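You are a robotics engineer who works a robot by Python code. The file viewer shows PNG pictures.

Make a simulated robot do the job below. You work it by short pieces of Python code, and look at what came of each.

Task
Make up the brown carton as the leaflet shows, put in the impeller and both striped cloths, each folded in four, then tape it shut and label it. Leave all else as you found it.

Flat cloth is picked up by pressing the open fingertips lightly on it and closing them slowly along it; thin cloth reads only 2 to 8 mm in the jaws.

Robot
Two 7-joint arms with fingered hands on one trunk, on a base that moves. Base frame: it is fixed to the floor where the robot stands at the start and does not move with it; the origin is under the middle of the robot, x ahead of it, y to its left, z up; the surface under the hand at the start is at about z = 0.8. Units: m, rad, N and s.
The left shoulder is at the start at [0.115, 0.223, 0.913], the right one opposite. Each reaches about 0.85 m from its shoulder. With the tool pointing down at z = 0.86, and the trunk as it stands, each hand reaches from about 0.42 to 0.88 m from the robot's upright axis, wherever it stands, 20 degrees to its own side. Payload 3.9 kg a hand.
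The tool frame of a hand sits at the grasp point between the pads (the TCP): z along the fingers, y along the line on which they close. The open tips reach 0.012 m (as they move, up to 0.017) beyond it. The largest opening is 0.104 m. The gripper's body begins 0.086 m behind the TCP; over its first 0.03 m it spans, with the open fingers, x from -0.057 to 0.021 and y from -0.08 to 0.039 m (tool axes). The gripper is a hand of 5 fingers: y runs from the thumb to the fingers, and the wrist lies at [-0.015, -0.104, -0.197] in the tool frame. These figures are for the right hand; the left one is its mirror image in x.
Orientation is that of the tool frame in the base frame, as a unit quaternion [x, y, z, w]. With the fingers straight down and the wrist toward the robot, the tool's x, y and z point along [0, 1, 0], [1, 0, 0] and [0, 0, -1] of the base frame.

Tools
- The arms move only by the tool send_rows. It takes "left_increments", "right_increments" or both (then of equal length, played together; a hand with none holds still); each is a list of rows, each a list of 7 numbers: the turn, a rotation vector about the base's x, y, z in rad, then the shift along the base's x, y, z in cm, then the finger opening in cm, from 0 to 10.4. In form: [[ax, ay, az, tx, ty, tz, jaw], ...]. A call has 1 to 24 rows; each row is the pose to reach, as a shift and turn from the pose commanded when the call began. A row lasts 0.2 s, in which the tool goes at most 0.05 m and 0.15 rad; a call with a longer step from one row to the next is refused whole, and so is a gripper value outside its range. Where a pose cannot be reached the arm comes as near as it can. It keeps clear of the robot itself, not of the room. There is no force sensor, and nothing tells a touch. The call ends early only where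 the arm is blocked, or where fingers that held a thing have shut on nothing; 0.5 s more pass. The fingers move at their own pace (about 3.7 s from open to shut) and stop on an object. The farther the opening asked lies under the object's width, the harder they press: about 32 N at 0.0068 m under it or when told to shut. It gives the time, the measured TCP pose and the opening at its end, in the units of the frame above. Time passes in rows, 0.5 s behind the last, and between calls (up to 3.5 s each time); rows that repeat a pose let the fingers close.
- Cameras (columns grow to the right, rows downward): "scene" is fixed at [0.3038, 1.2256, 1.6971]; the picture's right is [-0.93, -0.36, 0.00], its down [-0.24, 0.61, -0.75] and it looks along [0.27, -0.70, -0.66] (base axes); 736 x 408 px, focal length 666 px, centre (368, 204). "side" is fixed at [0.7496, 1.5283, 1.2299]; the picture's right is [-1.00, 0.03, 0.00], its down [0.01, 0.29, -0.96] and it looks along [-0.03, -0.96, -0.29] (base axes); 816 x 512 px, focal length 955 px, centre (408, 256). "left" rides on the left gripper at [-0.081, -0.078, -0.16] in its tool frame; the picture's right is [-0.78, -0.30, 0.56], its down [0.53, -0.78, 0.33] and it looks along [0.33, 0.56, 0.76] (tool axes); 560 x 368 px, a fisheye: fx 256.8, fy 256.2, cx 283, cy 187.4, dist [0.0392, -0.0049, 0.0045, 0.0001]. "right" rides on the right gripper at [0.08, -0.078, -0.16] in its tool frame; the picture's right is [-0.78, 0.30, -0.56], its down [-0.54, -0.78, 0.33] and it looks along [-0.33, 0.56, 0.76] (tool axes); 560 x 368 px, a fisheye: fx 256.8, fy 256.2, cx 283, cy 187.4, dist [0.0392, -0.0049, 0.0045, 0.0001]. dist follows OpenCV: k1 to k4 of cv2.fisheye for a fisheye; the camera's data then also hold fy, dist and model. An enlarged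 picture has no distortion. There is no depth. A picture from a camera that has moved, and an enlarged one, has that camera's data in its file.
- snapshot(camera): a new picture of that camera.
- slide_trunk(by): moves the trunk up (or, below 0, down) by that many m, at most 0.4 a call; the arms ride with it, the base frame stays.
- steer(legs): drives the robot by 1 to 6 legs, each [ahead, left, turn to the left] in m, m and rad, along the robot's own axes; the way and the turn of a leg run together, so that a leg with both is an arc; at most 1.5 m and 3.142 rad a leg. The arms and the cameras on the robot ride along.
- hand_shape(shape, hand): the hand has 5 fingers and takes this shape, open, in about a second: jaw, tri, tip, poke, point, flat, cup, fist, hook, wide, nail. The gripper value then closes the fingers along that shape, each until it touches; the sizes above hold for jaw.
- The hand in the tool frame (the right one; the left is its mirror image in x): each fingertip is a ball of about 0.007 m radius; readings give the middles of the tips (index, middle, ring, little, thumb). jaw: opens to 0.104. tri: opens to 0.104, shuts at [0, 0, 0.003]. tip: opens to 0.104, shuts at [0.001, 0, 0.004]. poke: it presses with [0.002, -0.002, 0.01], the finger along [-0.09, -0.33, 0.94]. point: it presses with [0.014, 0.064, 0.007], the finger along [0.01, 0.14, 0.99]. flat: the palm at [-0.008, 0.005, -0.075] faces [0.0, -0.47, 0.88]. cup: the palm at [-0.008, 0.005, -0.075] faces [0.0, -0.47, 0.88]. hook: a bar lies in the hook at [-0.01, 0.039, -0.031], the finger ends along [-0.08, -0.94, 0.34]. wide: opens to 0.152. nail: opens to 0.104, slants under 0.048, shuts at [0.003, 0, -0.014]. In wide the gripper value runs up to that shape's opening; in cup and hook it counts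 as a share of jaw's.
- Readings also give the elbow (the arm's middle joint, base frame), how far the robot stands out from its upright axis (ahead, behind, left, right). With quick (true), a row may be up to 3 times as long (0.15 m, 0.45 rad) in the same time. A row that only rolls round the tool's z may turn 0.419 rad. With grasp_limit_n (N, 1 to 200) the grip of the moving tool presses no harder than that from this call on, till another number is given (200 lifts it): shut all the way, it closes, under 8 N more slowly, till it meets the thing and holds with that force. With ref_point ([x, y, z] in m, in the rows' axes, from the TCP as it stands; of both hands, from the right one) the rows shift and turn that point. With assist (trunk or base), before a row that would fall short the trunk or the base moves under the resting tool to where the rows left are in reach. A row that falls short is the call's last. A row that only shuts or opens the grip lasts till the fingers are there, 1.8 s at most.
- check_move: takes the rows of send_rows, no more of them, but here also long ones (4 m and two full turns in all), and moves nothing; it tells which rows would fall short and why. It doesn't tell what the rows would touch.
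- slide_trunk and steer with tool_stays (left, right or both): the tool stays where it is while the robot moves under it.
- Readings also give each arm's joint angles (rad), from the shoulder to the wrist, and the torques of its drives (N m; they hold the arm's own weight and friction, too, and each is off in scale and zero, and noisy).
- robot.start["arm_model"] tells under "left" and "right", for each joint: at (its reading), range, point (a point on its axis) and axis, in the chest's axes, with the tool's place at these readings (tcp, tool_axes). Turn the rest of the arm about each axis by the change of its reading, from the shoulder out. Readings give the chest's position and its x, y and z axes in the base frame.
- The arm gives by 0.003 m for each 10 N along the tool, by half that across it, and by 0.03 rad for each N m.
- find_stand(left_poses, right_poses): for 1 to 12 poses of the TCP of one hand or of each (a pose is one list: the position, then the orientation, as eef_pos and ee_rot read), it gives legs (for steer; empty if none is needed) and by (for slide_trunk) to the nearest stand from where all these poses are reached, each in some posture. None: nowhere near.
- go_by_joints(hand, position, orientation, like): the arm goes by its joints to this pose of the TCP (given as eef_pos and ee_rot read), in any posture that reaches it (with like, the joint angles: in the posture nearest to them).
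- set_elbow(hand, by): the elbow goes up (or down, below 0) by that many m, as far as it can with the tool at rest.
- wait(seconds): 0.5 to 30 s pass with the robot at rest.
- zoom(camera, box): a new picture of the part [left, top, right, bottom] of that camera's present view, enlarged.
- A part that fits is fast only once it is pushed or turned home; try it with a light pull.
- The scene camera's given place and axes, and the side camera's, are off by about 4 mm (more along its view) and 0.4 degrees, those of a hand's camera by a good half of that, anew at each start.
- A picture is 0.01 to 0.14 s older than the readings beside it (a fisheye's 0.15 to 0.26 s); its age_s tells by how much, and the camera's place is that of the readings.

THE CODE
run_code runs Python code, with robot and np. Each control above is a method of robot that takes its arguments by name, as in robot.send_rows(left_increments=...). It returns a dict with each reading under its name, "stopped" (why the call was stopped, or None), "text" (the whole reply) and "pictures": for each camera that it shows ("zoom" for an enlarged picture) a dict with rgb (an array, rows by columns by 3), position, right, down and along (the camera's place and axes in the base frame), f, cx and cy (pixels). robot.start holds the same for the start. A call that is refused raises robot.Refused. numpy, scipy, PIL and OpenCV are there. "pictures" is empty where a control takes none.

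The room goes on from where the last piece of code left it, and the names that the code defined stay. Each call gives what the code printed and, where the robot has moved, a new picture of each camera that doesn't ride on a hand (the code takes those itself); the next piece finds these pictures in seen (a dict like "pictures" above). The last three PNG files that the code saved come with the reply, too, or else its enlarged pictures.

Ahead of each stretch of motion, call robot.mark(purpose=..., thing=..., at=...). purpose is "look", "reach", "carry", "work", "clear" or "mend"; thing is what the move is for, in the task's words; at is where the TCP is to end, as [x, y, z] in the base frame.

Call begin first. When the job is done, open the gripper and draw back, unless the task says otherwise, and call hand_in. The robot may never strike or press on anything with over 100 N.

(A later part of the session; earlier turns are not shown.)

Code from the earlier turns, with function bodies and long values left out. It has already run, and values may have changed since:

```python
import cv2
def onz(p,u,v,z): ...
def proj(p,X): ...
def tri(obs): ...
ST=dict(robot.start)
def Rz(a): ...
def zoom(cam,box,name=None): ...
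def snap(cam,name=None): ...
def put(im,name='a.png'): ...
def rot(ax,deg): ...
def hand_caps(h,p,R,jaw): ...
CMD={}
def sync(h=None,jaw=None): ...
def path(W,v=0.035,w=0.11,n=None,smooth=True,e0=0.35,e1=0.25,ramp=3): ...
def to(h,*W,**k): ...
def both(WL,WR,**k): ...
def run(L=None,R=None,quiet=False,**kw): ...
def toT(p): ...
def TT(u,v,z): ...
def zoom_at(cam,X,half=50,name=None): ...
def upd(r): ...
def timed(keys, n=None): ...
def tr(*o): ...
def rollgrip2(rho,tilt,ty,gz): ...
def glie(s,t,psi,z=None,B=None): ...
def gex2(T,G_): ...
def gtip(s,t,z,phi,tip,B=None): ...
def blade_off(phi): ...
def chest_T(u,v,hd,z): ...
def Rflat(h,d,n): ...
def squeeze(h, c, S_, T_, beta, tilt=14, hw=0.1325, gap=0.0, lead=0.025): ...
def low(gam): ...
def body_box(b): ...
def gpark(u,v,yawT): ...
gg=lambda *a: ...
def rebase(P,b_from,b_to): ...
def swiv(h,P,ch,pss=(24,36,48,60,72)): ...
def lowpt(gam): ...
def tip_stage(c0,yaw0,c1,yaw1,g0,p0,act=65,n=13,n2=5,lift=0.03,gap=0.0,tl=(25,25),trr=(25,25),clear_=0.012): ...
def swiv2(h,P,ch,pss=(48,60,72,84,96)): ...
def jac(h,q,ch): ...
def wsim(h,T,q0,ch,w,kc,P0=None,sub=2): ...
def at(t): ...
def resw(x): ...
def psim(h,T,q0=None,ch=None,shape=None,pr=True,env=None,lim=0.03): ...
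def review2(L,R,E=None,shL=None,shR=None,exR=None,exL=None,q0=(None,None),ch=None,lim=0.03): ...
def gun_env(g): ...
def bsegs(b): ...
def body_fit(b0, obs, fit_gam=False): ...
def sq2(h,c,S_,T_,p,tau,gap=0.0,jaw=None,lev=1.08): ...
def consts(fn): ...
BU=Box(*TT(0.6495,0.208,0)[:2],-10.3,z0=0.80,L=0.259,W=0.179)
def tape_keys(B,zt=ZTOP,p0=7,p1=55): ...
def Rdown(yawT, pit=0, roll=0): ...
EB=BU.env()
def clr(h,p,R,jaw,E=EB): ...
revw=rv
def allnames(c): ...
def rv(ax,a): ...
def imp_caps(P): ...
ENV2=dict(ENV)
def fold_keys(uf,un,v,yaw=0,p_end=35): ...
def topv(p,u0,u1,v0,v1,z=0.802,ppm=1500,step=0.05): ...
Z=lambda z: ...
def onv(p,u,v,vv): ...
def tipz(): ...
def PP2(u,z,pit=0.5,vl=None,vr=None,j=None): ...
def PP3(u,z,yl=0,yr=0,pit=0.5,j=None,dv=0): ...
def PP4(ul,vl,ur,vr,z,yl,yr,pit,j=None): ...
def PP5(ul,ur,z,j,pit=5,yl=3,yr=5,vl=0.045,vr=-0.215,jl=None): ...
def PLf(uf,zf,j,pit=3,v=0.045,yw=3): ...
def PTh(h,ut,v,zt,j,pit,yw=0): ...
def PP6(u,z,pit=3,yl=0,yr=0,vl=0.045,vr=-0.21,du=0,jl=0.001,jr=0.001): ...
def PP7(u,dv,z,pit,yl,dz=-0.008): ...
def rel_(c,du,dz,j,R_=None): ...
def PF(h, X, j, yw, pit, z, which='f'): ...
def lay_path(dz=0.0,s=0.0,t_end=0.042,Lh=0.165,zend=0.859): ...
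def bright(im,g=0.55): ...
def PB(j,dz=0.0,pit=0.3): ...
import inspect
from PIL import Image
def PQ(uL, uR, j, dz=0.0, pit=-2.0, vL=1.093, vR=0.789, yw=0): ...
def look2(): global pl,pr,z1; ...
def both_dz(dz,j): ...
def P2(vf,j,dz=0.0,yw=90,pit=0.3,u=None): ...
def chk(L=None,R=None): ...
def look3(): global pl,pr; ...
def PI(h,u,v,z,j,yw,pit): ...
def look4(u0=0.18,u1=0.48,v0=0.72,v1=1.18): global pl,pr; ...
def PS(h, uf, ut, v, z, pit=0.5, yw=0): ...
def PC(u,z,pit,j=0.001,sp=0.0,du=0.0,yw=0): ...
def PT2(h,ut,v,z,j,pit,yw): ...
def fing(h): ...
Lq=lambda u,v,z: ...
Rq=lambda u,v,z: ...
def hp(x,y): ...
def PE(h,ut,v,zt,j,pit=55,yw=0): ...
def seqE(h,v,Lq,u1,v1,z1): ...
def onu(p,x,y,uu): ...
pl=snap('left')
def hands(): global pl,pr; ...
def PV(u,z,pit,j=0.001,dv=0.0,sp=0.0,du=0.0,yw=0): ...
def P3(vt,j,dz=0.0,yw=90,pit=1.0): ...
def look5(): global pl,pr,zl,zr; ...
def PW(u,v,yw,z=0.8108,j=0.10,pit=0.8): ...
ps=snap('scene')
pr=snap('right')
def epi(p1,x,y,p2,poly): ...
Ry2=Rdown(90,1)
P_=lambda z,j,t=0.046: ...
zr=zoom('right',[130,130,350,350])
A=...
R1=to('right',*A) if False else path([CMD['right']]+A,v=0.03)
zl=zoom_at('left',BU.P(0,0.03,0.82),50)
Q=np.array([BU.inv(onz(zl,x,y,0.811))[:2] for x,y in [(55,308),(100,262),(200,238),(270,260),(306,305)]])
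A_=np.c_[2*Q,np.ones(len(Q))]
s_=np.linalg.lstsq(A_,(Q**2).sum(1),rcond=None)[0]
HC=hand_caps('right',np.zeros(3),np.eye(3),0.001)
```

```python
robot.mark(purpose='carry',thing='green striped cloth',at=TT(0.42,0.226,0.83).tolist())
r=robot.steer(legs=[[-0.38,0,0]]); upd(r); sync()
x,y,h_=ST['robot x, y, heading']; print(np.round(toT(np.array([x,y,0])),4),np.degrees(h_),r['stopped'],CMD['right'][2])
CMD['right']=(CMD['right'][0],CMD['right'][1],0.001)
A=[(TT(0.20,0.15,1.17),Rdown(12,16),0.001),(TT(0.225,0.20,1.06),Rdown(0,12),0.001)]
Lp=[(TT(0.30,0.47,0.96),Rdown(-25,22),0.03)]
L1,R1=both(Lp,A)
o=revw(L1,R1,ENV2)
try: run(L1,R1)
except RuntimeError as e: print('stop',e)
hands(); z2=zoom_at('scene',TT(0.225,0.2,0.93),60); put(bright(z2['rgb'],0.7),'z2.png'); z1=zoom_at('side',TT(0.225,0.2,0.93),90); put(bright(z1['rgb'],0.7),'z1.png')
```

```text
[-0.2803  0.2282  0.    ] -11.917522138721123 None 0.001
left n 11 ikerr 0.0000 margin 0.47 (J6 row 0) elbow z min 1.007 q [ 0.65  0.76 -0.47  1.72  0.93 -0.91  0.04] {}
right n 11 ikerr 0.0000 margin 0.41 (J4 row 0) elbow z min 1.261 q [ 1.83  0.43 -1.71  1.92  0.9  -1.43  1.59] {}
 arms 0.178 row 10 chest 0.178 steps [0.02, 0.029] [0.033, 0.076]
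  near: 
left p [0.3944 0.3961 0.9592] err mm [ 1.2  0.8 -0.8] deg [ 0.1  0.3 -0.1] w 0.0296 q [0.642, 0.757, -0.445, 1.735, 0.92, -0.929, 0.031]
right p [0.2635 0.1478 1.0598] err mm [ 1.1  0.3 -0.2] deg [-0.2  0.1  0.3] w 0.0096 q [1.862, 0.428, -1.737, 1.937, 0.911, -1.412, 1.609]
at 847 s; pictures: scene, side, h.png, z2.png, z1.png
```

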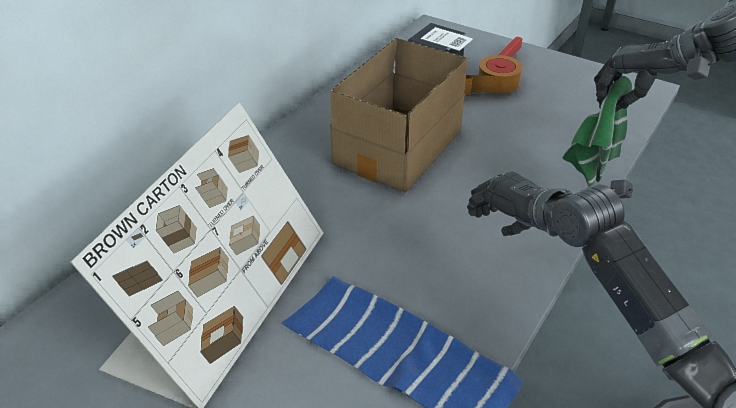

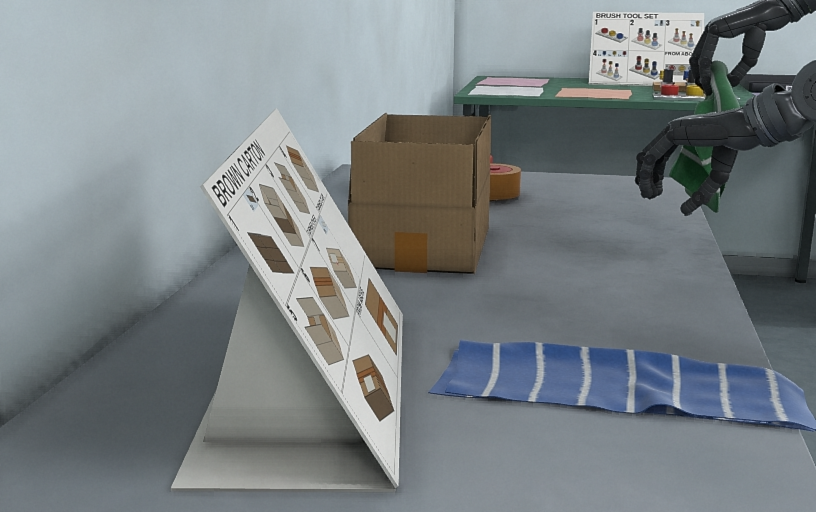

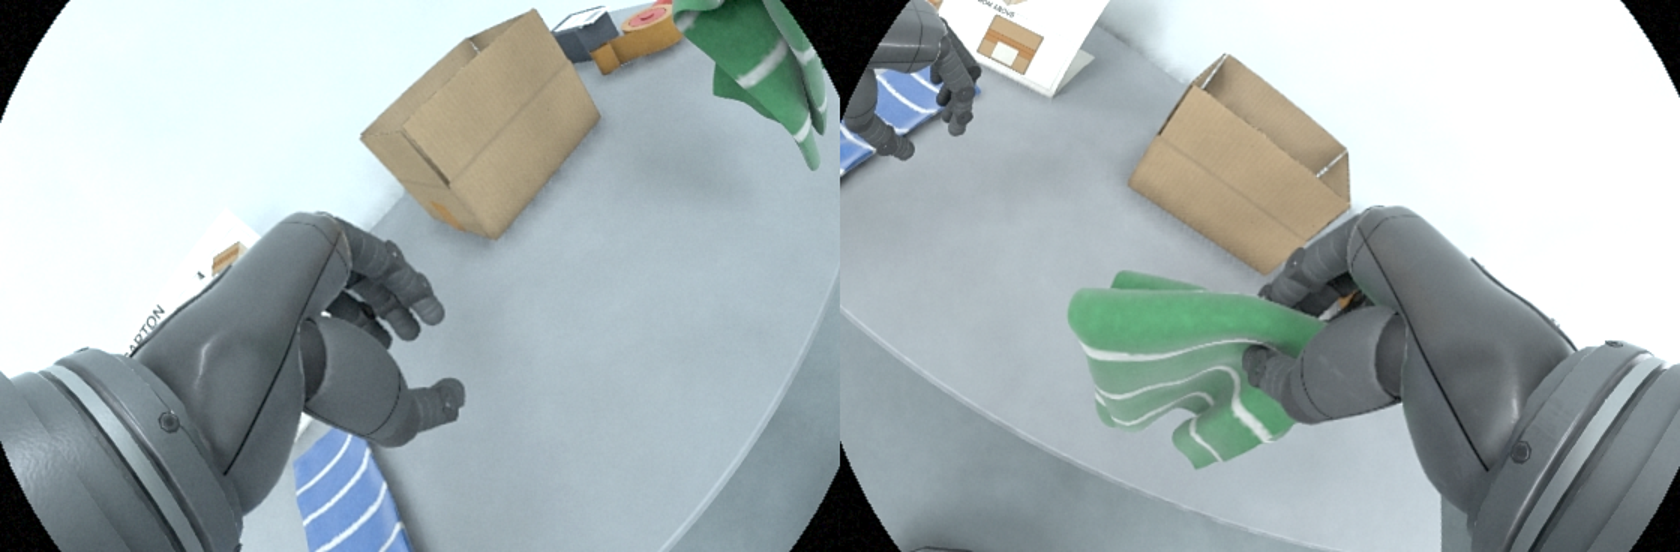

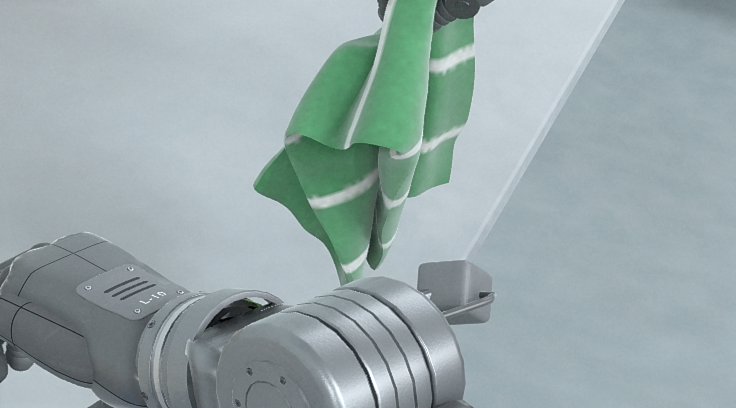

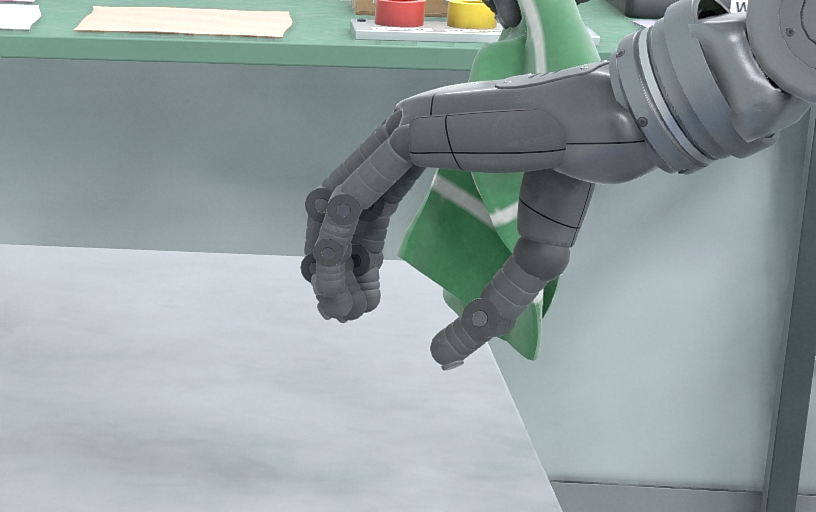

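```python
G=lambda u,z,pit,j=0.001,v=0.21: (TT(u,v,z),Rdown(0,pit),j)
A=[G(0.232,1.035,11),G(0.275,0.995,7),G(0.345,0.93,0),G(0.41,0.868,-8),G(0.455,0.832,-13)]
R1=path([CMD['right']]+A,n=20)
R2=timed([(0,R1[-1]),(2,G(0.459,0.834,-13,0.014)),(4,G(0.463,0.842,-12,0.028)),(7,G(0.45,0.89,-6,0.04)),(14,G(0.37,0.95,5,0.05,0.12))])
o=revw(None,R1+R2,ENV2)
try:
    run(None,R1)
    robot.mark(purpose='clear',thing='green striped cloth',at=TT(0.37,0.12,0.95).tolist())
    run(None,R2)
except RuntimeError as e: print('stop',e)
def lookG(u0=0.14,u1=0.54,v0=0.02,v1=0.44,z=0.806):
    global pl,pr,ps
    pl=snap('left'); pr=snap('right'); ps=snap('scene')
    put(np.hstack([bright(topv(p_,u0,u1,v0,v1,z,1300,0.02),0.75) for p_ in (pl,pr,ps)]),'a.png')
lookG()
z2=zoom_at('scene',TT(0.34,0.21,0.81),50); put(bright(z2['rgb'],0.7),'z2.png'); z1=zoom_at('side',TT(0.34,0.21,0.81),70); put(bright(z1['rgb'],0.7),'z1.png')
```

```text
code282:13: RuntimeWarning: overflow encountered in square
  x=(q-rg.mean(1))/(rg[:,1]-rg[:,0])*2; g_=-(kc[0]*x+kc[1]*np.sign(x)*np.maximum(0,np.abs(x)-0.6)**2*10)
code282:14: RuntimeWarning: invalid value encountered in matmul
  dq=dq+(np.eye(7)-Jp@J)@(Wi*g_)
numpy/linalg/_linalg.py:2431: RuntimeWarning: invalid value encountered in det
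  r = _umath_linalg.det(a, signature=signature)
Traceback (most recent call last):
  File "code312", line 9, in rv
    with contextlib.redirect_stdout(b): o=review2(L,R,E=E,**k)
                                          ~~~~~~~^^^^^^^^^^^^^
  File "code283", line 15, in review2
    sr=psim('right',R,q0[1],ch,shR,lim=lim) if R else [(None,now_caps('right',shR))]*n
       ~~~~^^^^^^^^^^^^^^^^^^^^^^^^^^^^^^^^
  File "code283", line 4, in psim
    ch=ch or chest_of(); Q=wsim(h,T,ST[h+'_joint angles'] if q0 is None else q0,ch,np.ones(7),KC); rg=ARM[h]['rg']; out=[]; w={}
                           ~~~~^^^^^^^^^^^^^^^^^^^^^^^^^^^^^^^^^^^^^^^^^^^^^^^^^^^^^^^^^^^^^^^^^^
  File "code282", line 10, in wsim
    p,R_,J=jac(h,q,ch); e=np.r_[pt-p,Rot.from_matrix(Rt@R_.T).as_rotvec()]
                                     ~~~~~~~~~~~~~~~^^^^^^^^^
numpy.linalg.LinAlgError: SVD did not converge
at 847 s; pictures: none, as the robot has not moved
```

```python
A=[G(0.232,1.035,11),G(0.275,0.995,9),G(0.34,0.932,6),G(0.40,0.868,2),G(0.44,0.832,0)]
R1=path([CMD['right']]+A,n=20)
R2=timed([(0,R1[-1]),(2,G(0.445,0.834,0,0.014)),(4,G(0.45,0.842,0,0.028)),(7,G(0.44,0.89,4,0.04)),(14,G(0.37,0.95,8,0.05,0.12))])
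chk(None,R1)
o=revw(None,R1+R2,ENV2)
```

```text
right hand would fall short: row 18, 19, 20 (row 18: the arm is stretched; short by 0.004 m and 0.0 rad; the last pose is in reach with the trunk moved by -0.15 m; with assist the robot looks for a place from which the rows are in reach)
right fingertips at the last pose, as now bent (base frame): [[0.487, 0.115, 0.829], [0.484, 0.098, 0.829], [0.477, 0.082, 0.831], [0.475, 0.067, 0.844], [0.471, 0.112, 0.831]]
Traceback (most recent call last):
  File "code312", line 9, in rv
    with contextlib.redirect_stdout(b): o=review2(L,R,E=E,**k)
                                          ~~~~~~~^^^^^^^^^^^^^
  File "code283", line 15, in review2
    sr=psim('right',R,q0[1],ch,shR,lim=lim) if R else [(None,now_caps('right',shR))]*n
       ~~~~^^^^^^^^^^^^^^^^^^^^^^^^^^^^^^^^
  File "code283", line 4, in psim
    ch=ch or chest_of(); Q=wsim(h,T,ST[h+'_joint angles'] if q0 is None else q0,ch,np.ones(7),KC); rg=ARM[h]['rg']; out=[]; w={}
                           ~~~~^^^^^^^^^^^^^^^^^^^^^^^^^^^^^^^^^^^^^^^^^^^^^^^^^^^^^^^^^^^^^^^^^^
  File "code282", line 10, in wsim
    p,R_,J=jac(h,q,ch); e=np.r_[pt-p,Rot.from_matrix(Rt@R_.T).as_rotvec()]
                                     ~~~~~~~~~~~~~~~^^^^^^^^^
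numpy.linalg.LinAlgError: SVD did not converge
at 847 s; pictures: scene, side
```

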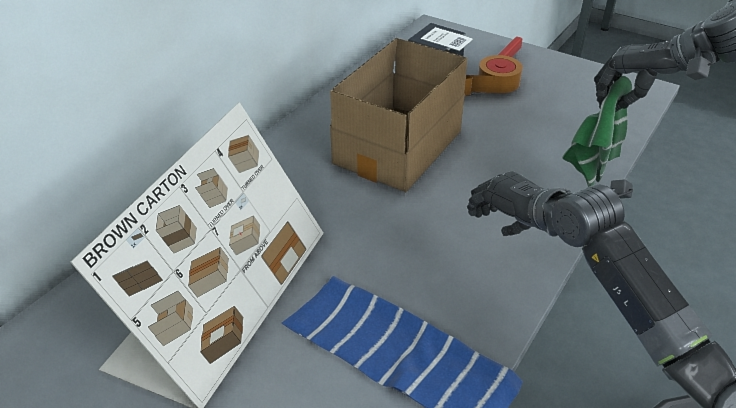

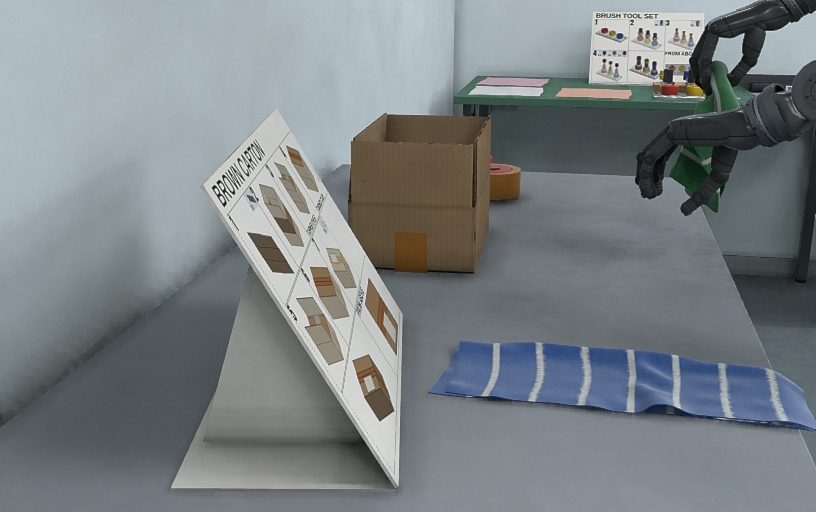

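```python
G=lambda u,z,pit,j=0.001,v=0.13: (TT(u,v,z),Rdown(0,pit),j)
A=[G(0.228,1.05,12,v=0.14),G(0.245,1.025,11),G(0.28,0.992,9),G(0.342,0.932,7),G(0.40,0.868,4),G(0.438,0.832,3)]
R1=path([CMD['right']]+A,n=22)
R2=timed([(0,R1[-1]),(2,G(0.443,0.834,3,0.014)),(4,G(0.448,0.842,4,0.028)),(7,G(0.435,0.89,6,0.04)),(14,G(0.37,0.95,8,0.05,0.04))])
chk(None,R1)
o=revw(None,R1+R2,ENV2)
```

```text
every row is in reach
right fingertips at the last pose, as now bent (base frame): [[0.469, 0.037, 0.829], [0.465, 0.02, 0.829], [0.458, 0.005, 0.831], [0.455, -0.01, 0.844], [0.452, 0.035, 0.83]]
right n 36 ikerr 0.0000 margin 0.36 (J4 row 24) elbow z min 1.107 q [ 1.53  0.63 -1.66  1.41  0.87 -0.94  1.05] {'table': (0.021, 21)}
 arms 0.185 row 0 chest 0.212 steps None [0.025, 0.014]
  table [('L', 0.14, 0), ('R', 0.021, 21)]
  near:
at 847 s; pictures: scene, side
```

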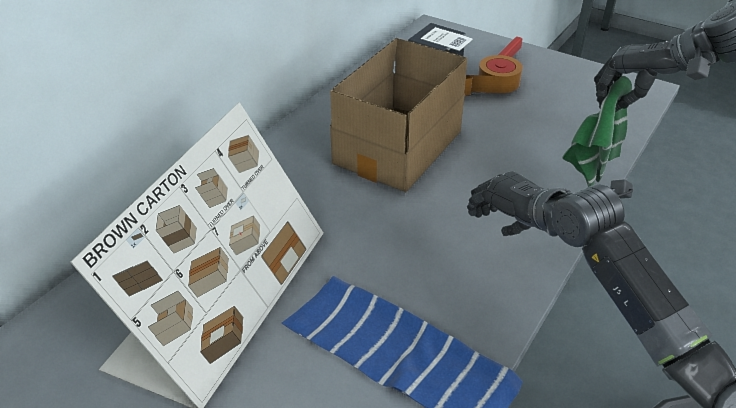

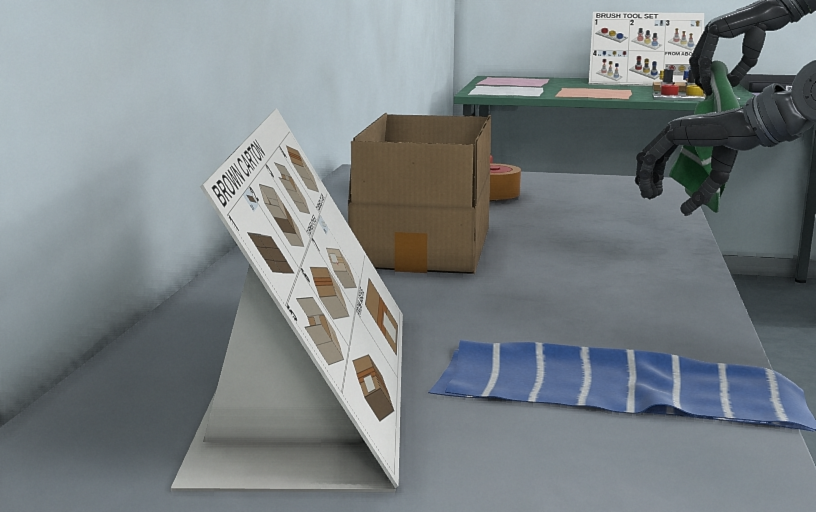

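```python
L1=timed([(0,CMD['left']),(20,(TT(0.33,0.40,0.96),Rdown(-30,15),0.03))],n=22)
o=revw(L1,R1,ENV2)
try: run(L1,R1)
except RuntimeError as e: print('stop',e)
def lookG(u0=0.14,u1=0.54,v0=-0.06,v1=0.34,z=0.806):
    global pl,pr,ps
    pl=snap('left'); pr=snap('right'); ps=snap('scene')
    put(np.hstack([bright(topv(p_,u0,u1,v0,v1,z,1300,0.02),0.75) for p_ in (pl,pr,ps)]),'a.png')
lookG()
z2=zoom_at('scene',TT(0.34,0.13,0.81),45); put(bright(z2['rgb'],0.7),'z2.png'); zl=zoom_at('left',TT(0.33,0.13,0.81),75); put(bright(zl['rgb'],0.6),'z1.png')
```

```text
left n 22 ikerr 0.0000 margin 0.78 (J4 row 0) elbow z min 1.002 q [ 0.86  0.57 -0.6   1.55  0.89 -1.07  0.01] {}
right n 22 ikerr 0.0000 margin 0.47 (J2 row 21) elbow z min 1.108 q [ 1.35  0.07 -1.69  0.5   1.1  -0.7   0.73] {'table': (0.021, 21)}
 arms 0.141 row 21 chest 0.212 steps [0.006, 0.011] [0.019, 0.014]
  near: table:R 0.021@21
left p [0.4091 0.3212 0.9596] err mm [ 1.5  0.7 -0.4] deg [ 0.2  0.  -0.1] w 0.0296 q [0.855, 0.567, -0.59, 1.562, 0.887, -1.082, 0.002]
right p [0.4566 0.0336 0.8316] err mm [ 1.  -0.1 -0.4] deg [-0.1  0.2 -0. ] w 0.0096 q [1.368, 0.072, -1.765, 0.527, 1.154, -0.686, 0.757]
at 852 s; pictures: scene, side, a.png, z2.png, z1.png
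```

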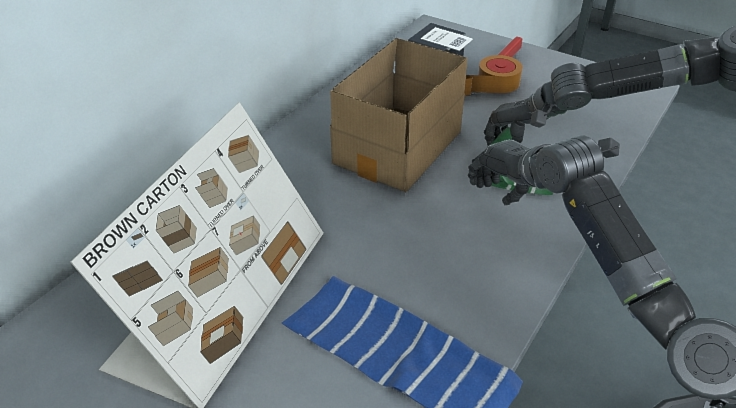

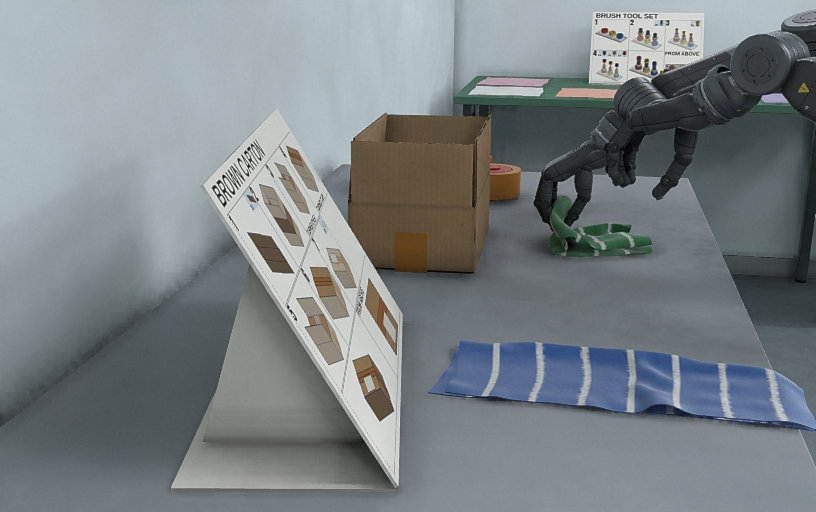

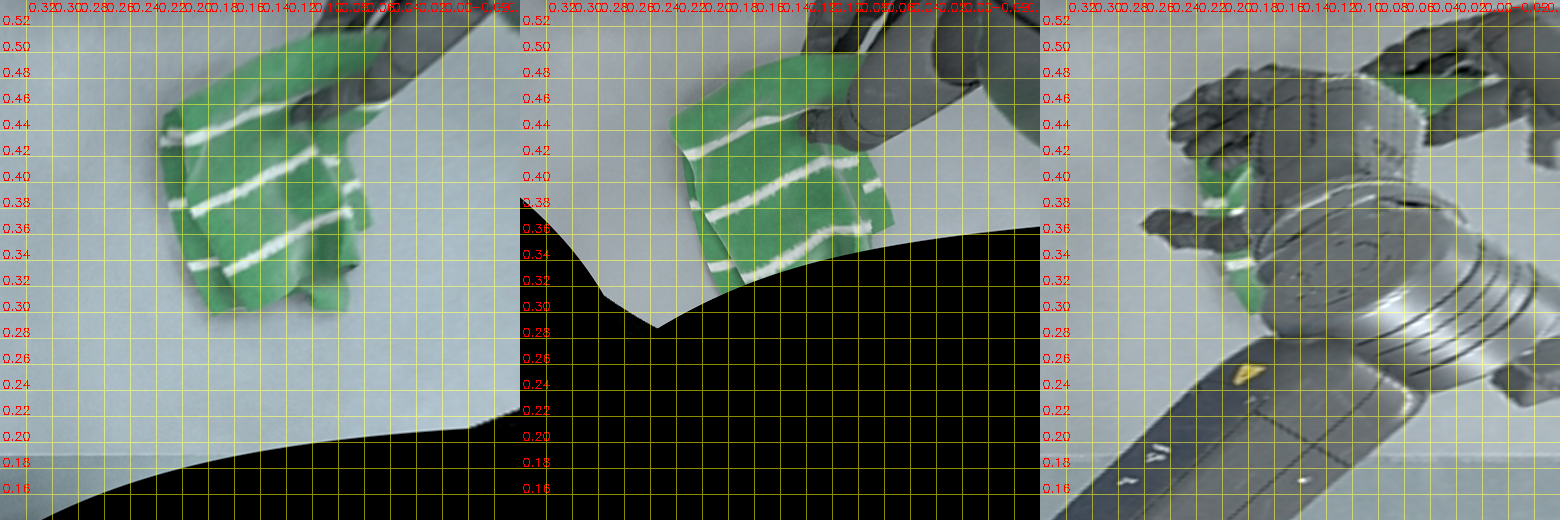

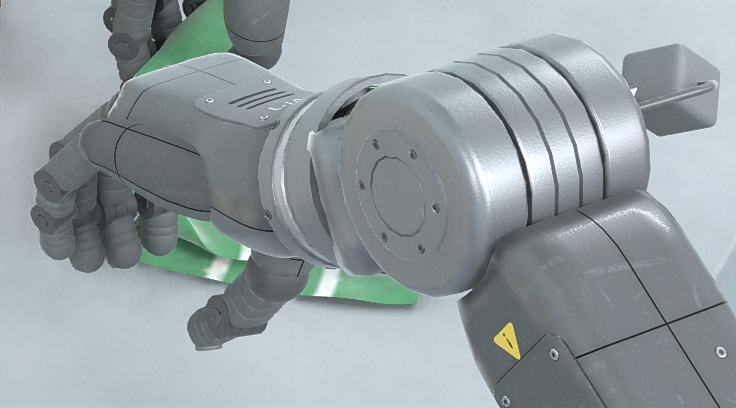

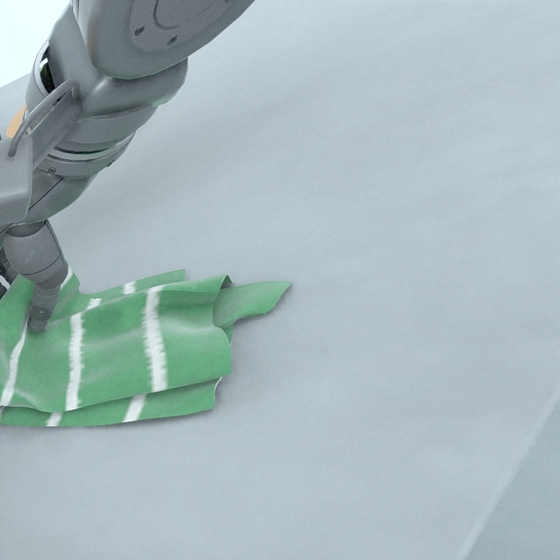

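```python
robot.mark(purpose='mend',thing='green striped cloth',at=TT(0.34,0.15,1.16).tolist())
R1=path([CMD['right'],G(0.42,0.90,5),G(0.37,1.05,12,v=0.14),G(0.34,1.16,18,v=0.15)],n=16)
RLh=lambda roll,yw=0,pit=0: Rz(yw-12.3)@rot((0,1,0),-pit)@rot((1,0,0),roll)@np.array([[0,1,0],[1,0,0],[0,0,-1.]]).T
print(np.round(Rz(12.3)@RLh(-70),2))
L1=timed([(0,CMD['left']),(16,(TT(0.33,0.36,0.95),RLh(-65,0,15),0.06))])
o=revw(L1,R1,ENV2); chk(L1,R1)
```

```text
[[-0.    1.   -0.  ]
 [ 0.34  0.   -0.94]
 [-0.94  0.   -0.34]]
left n 16 ikerr 0.0000 margin 0.77 (J2 row 15) elbow z min 0.941 q [ 0.58  0.37 -0.22  1.3   1.55 -0.82  0.01] {}
right n 16 ikerr 0.0000 margin 0.50 (J2 row 0) elbow z min 1.119 q [ 1.9   0.47 -1.61  1.56  0.96 -1.25  1.21] {'table': (0.029, 0)}
 arms 0.140 row 0 chest 0.311 steps [0.004, 0.103] [0.026, 0.024]
  near: table:R 0.029@0
every row is in reach
left fingertips at the last pose, as now bent (base frame): [[0.419, 0.272, 0.959], [0.423, 0.279, 0.944], [0.43, 0.288, 0.931], [0.438, 0.304, 0.923], [0.378, 0.285, 0.942]]
right fingertips at the last pose, as now bent (base frame): [[0.377, 0.077, 1.16], [0.374, 0.061, 1.16], [0.367, 0.045, 1.161], [0.361, 0.031, 1.174], [0.36, 0.075, 1.157]]
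at 852 s; pictures: scene, side
```

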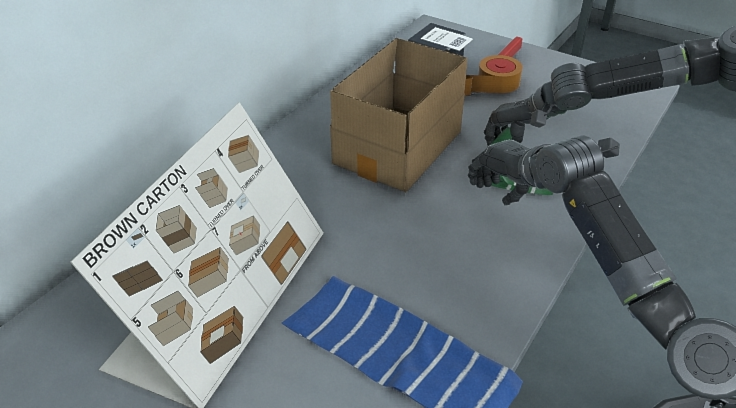

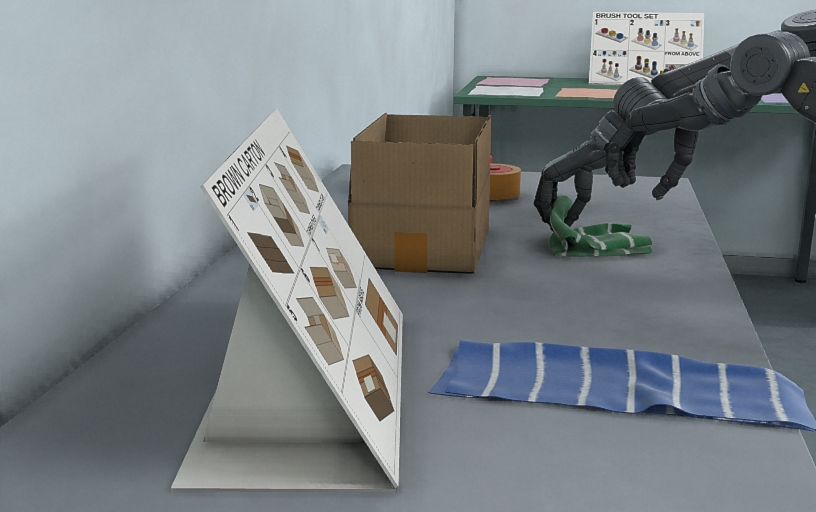

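```python
try: run(L1,R1)
except RuntimeError as e: print('stop',e)
hands()
X=TT(0.34,0.15,1.0)
z2=zoom_at('scene',X,55); put(bright(z2['rgb'],0.7),'z2.png'); z1=zoom_at('side',X,95); put(bright(z1['rgb'],0.7),'z1.png')
```

```text
left p [0.4001 0.2825 0.9495] err mm [ 1.   1.1 -0.5] deg [-0.  0.  0.] w 0.0592 q [0.578, 0.368, -0.208, 1.309, 1.543, -0.831, 0.007]
right p [0.365  0.0731 1.1596] err mm [ 0.8 -1.  -0.4] deg [-0.   0.4 -0.3] w 0.0096 q [1.972, 0.459, -1.712, 1.553, 1.021, -1.203, 1.243]
at 857 s; pictures: scene, side, h.png, z2.png, z1.png
```

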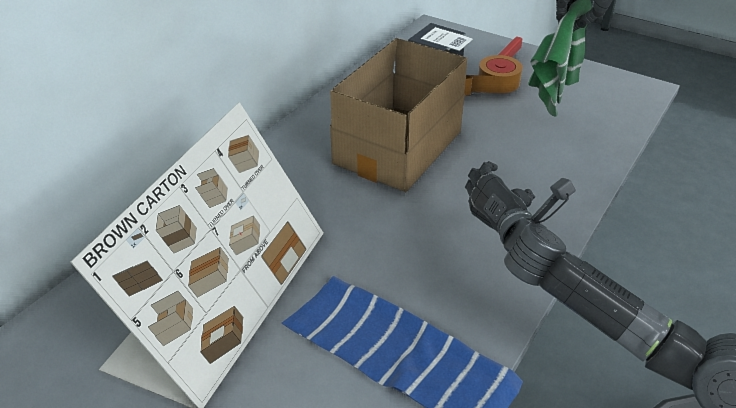

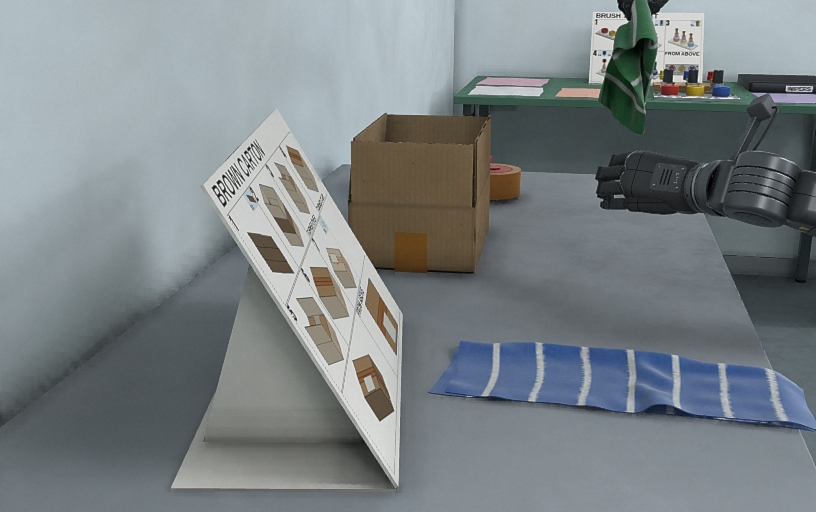

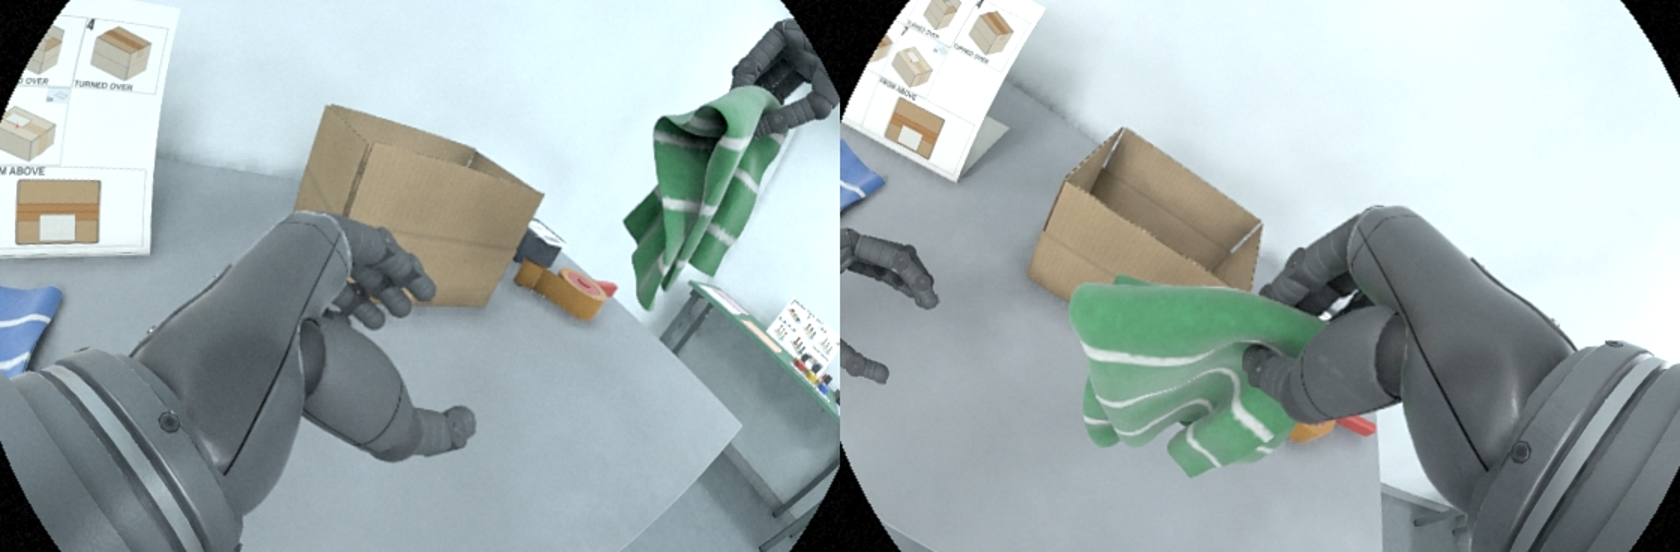

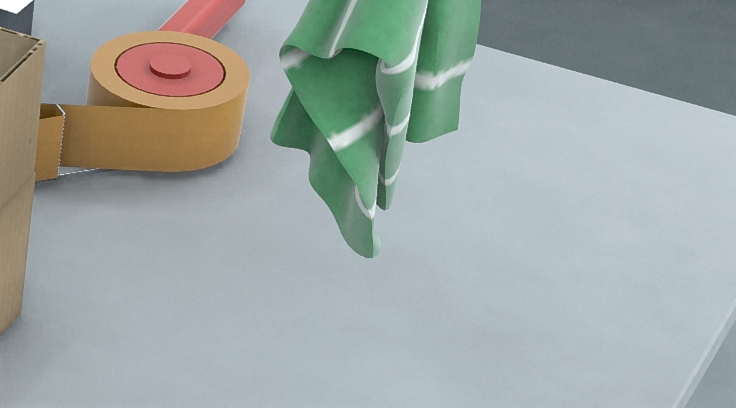

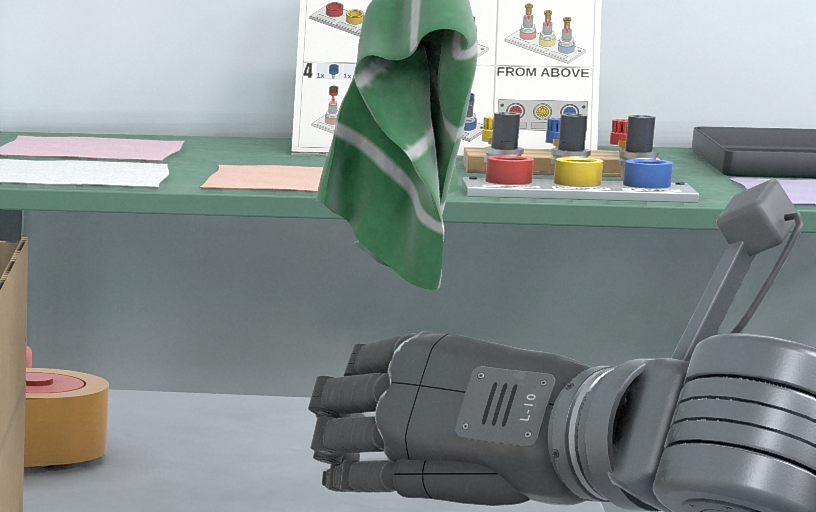

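```python
zl=zoom('left',[385,60,545,220]); put(bright(zl['rgb'],0.6),'z3.png')
z2=zoom('scene',[490,20,660,114]); put(bright(z2['rgb'],0.6),'z2.png')
zr=zoom('right',[140,190,320,368]); put(bright(zr['rgb'],0.6),'z1.png')
```

```text
at 857 s; pictures: z3.png, z2.png, z1.png
```

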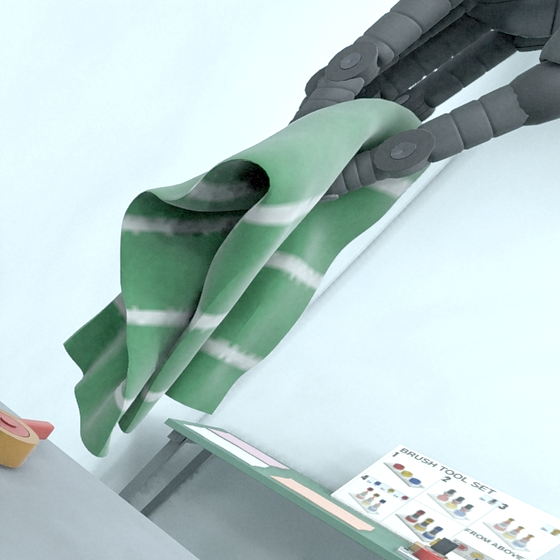

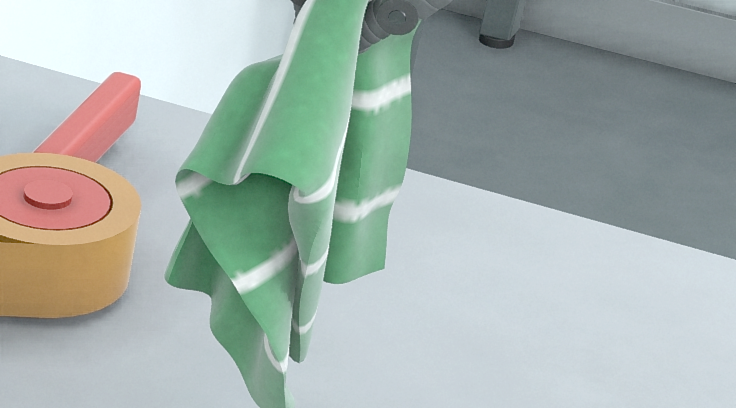

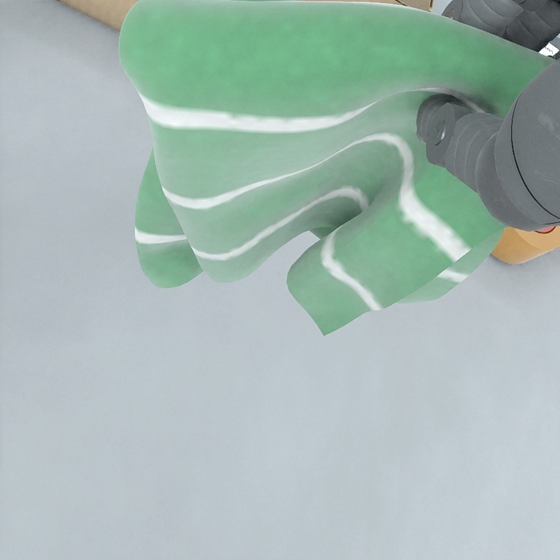

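```python
hands()
ps=snap('scene'); pd=snap('side')
im=np.hstack([cv2.resize(np.asarray(ps['rgb']),(924,512)),np.asarray(pd['rgb'])])
Image.fromarray(im.astype(np.uint8)).save('a.png')
z=zoom_at('side',TT(0.34,0.15,1.05),90)
for h in ('left','right'): print(h,toT(CMD[h][0]),CMD[h][2])
```

```text
left [0.33 0.36 0.95] 0.06
right [0.34 0.15 1.16] 0.001
at 857 s; pictures: h.png, a.png
```

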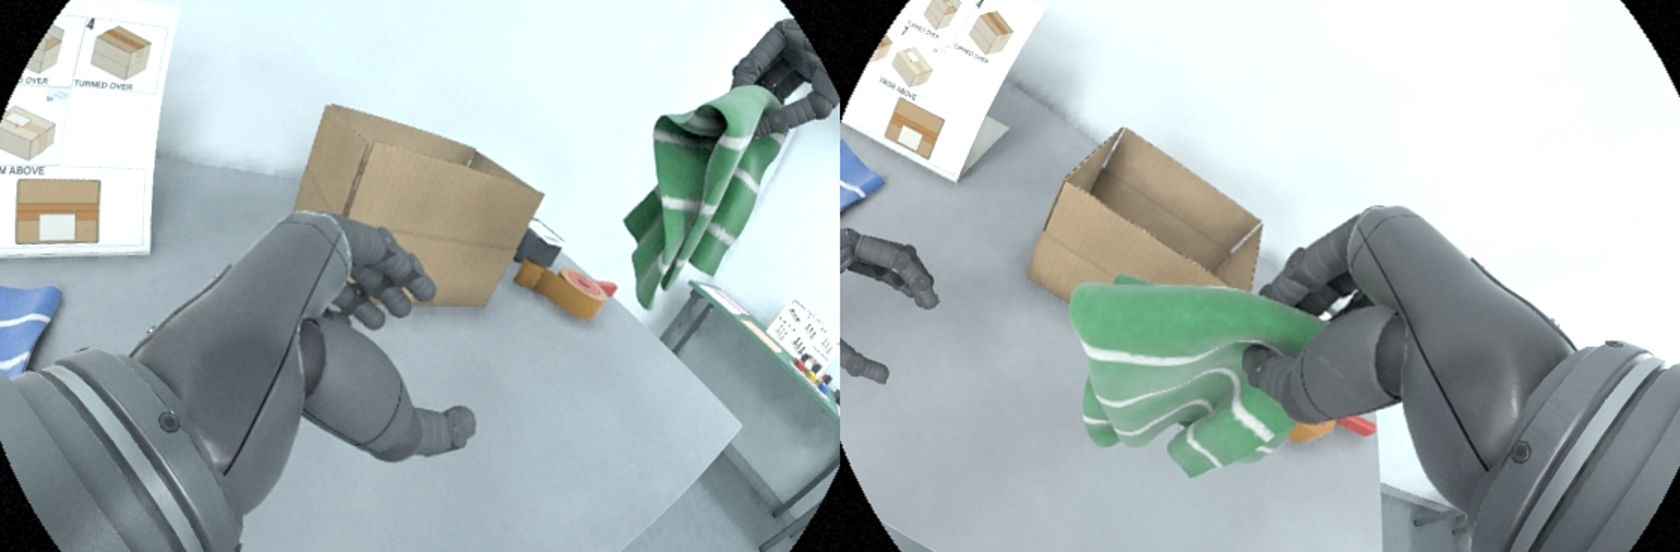

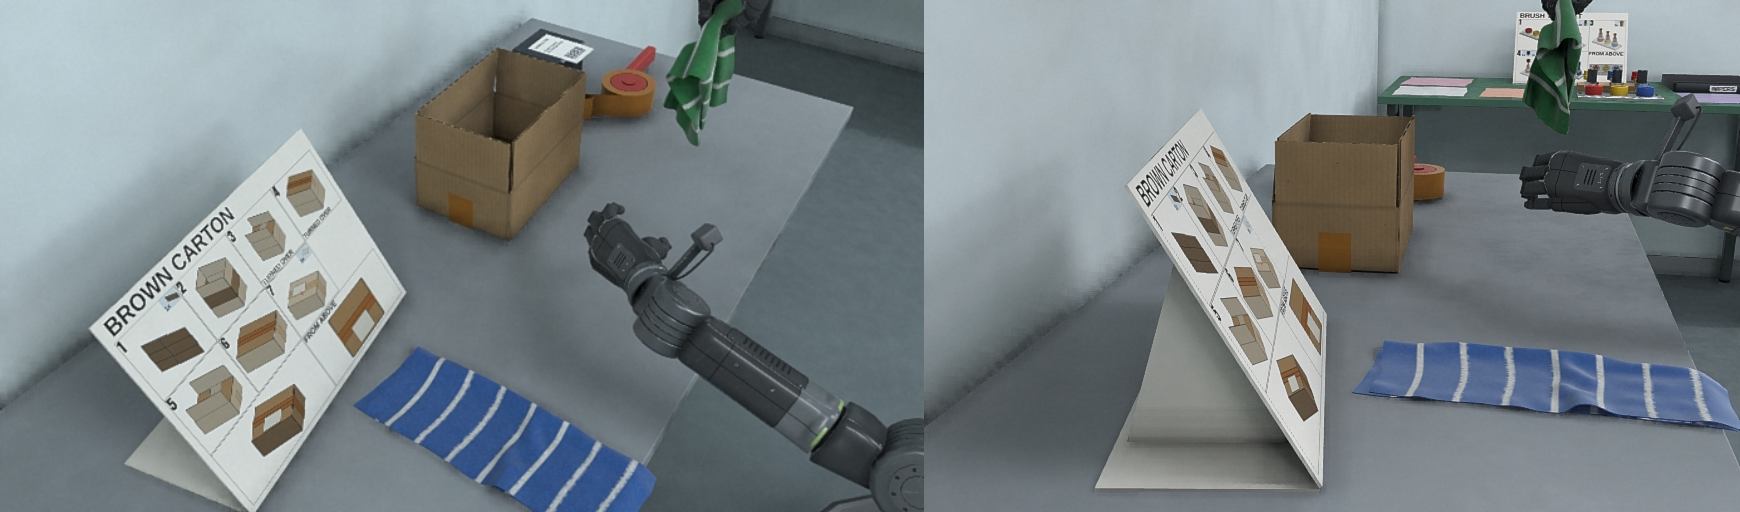

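```python
zl=zoom('left',[390,30,560,220]); zs=zoom('scene',[500,0,640,140]); zd=zoom('side',[560,0,700,150])
def rs(p,H=760):
    a=np.asarray(p['rgb']); return cv2.resize(bright(a,0.7).astype(np.uint8),(int(a.shape[1]*H/a.shape[0]),H),interpolation=cv2.INTER_CUBIC)
print([np.asarray(p['rgb']).shape for p in (zl,zs,zd)])
ims=[rs(p) for p in (zl,zs,zd)]; print([i.shape for i in ims])
Image.fromarray(np.hstack(ims)).save('a.png')
```

```text
[(560, 560, 3), (408, 736, 3), (512, 816, 3)]
[(760, 760, 3), (760, 1370, 3), (760, 1211, 3)]
at 857 s; pictures: none, as the robot has not moved
```

View a.png

```text
The path a.png is not an absolute path, it should start with `/`. Maybe you meant /a.png?
```

```python
import os; print(os.getcwd())
Image.fromarray(ims[0]).save('z1.png')
Image.fromarray(np.hstack([ims[1][:,350:1050],ims[2][:,300:900]])).save('z2.png')
```

```text
/workdir/runs/start0
at 857 s; pictures: z1.png, z2.png
```

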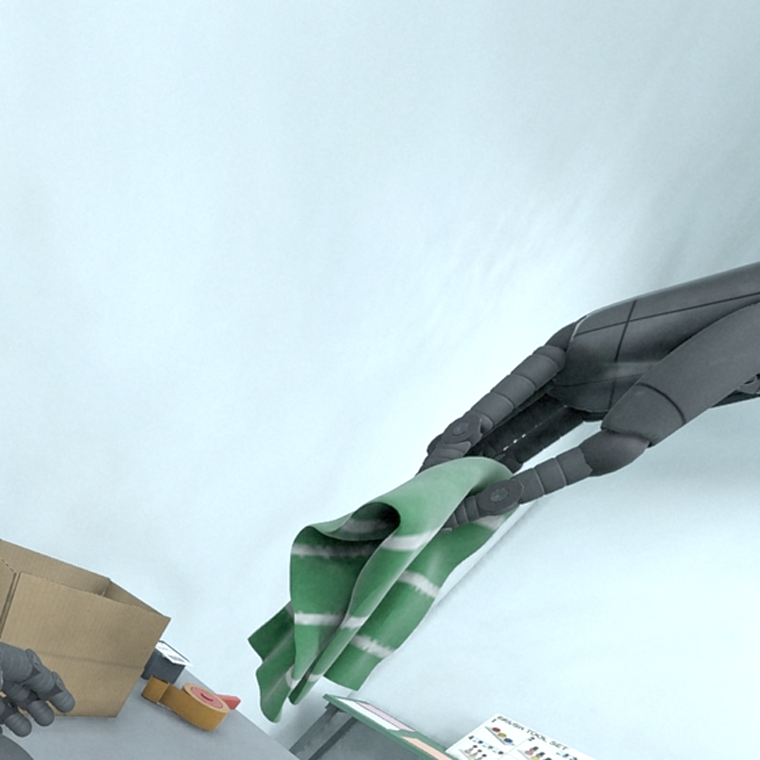

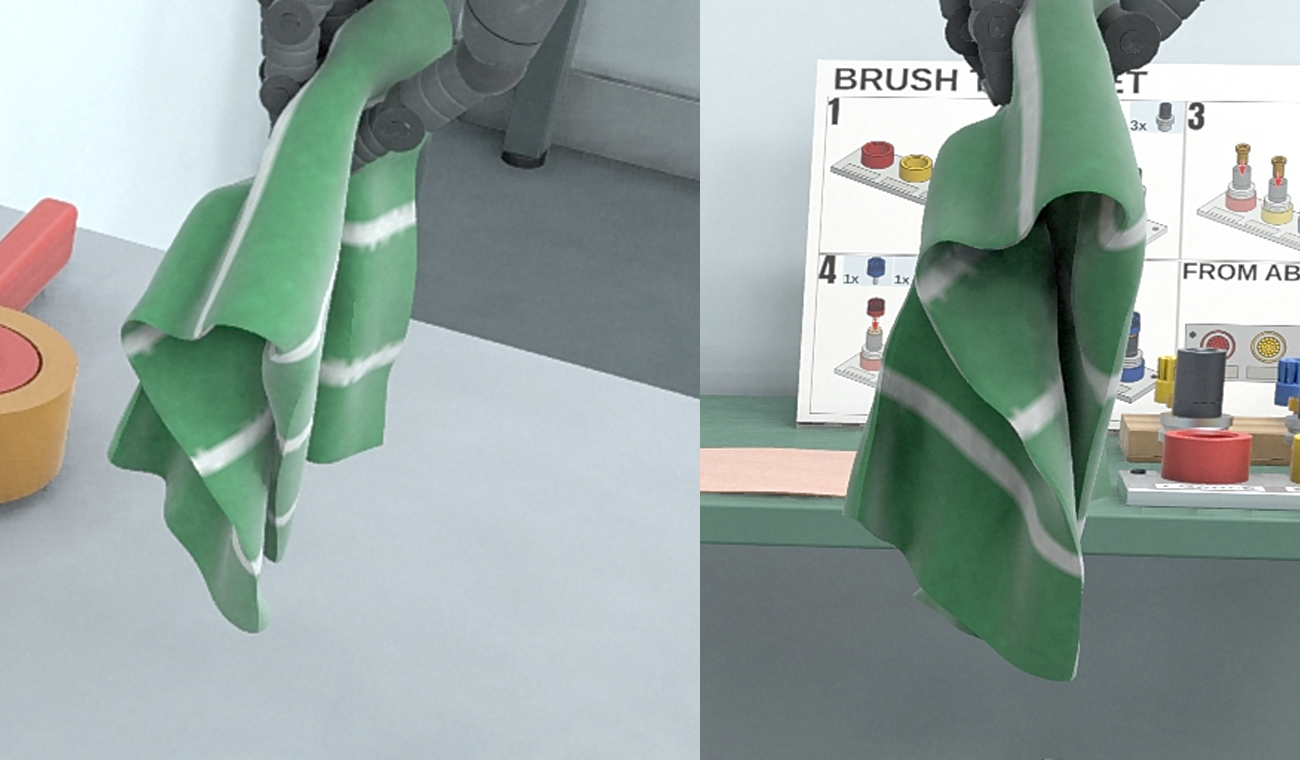

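```python
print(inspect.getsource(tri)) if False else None
S=lambda x,y:(zs,(x+350)*408/760,y*408/760)
D_=lambda x,y:(zd,(x-700+300)*512/760,y*512/760)
L_=lambda x,y:(zl,x*560/760,y*560/760)
def show(n,*o):
    X=tr(*o); print(n,np.round(toT(X),4),[np.round(np.linalg.norm(proj(p,X)-np.array([x,y])),1) for p,x,y in o]); return X
C1=show('sharp',S(383,445),L_(358,690))
C2=show('fwd',S(108,458),D_(846,512),L_(248,638))
C3=show('low',S(258,632),D_(1072,681),L_(275,722))
C4=show('tip2',S(277,562),L_(295,703))
print(proj(pr,C1)*1.5+[840,0],proj(pr,C2)*1.5+[840,0],proj(pr,C3)*1.5+[840,0],proj(pr,C4)*1.5+[840,0])
zr=zoom('right',[130,160,330,340]); Image.fromarray(rs(zr)).save('z1.png')
for C in (C1,C2,C3,C4): print(proj(zr,C)*760/560)
```

```text
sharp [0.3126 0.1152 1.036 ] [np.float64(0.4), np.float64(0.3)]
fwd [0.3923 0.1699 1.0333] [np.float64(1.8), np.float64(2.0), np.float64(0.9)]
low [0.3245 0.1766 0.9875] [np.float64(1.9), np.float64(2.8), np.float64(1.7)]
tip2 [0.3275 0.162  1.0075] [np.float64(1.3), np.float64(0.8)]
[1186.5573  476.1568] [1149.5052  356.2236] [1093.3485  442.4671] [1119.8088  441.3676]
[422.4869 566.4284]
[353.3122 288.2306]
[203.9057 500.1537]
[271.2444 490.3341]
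at 857 s; pictures: z1.png
```

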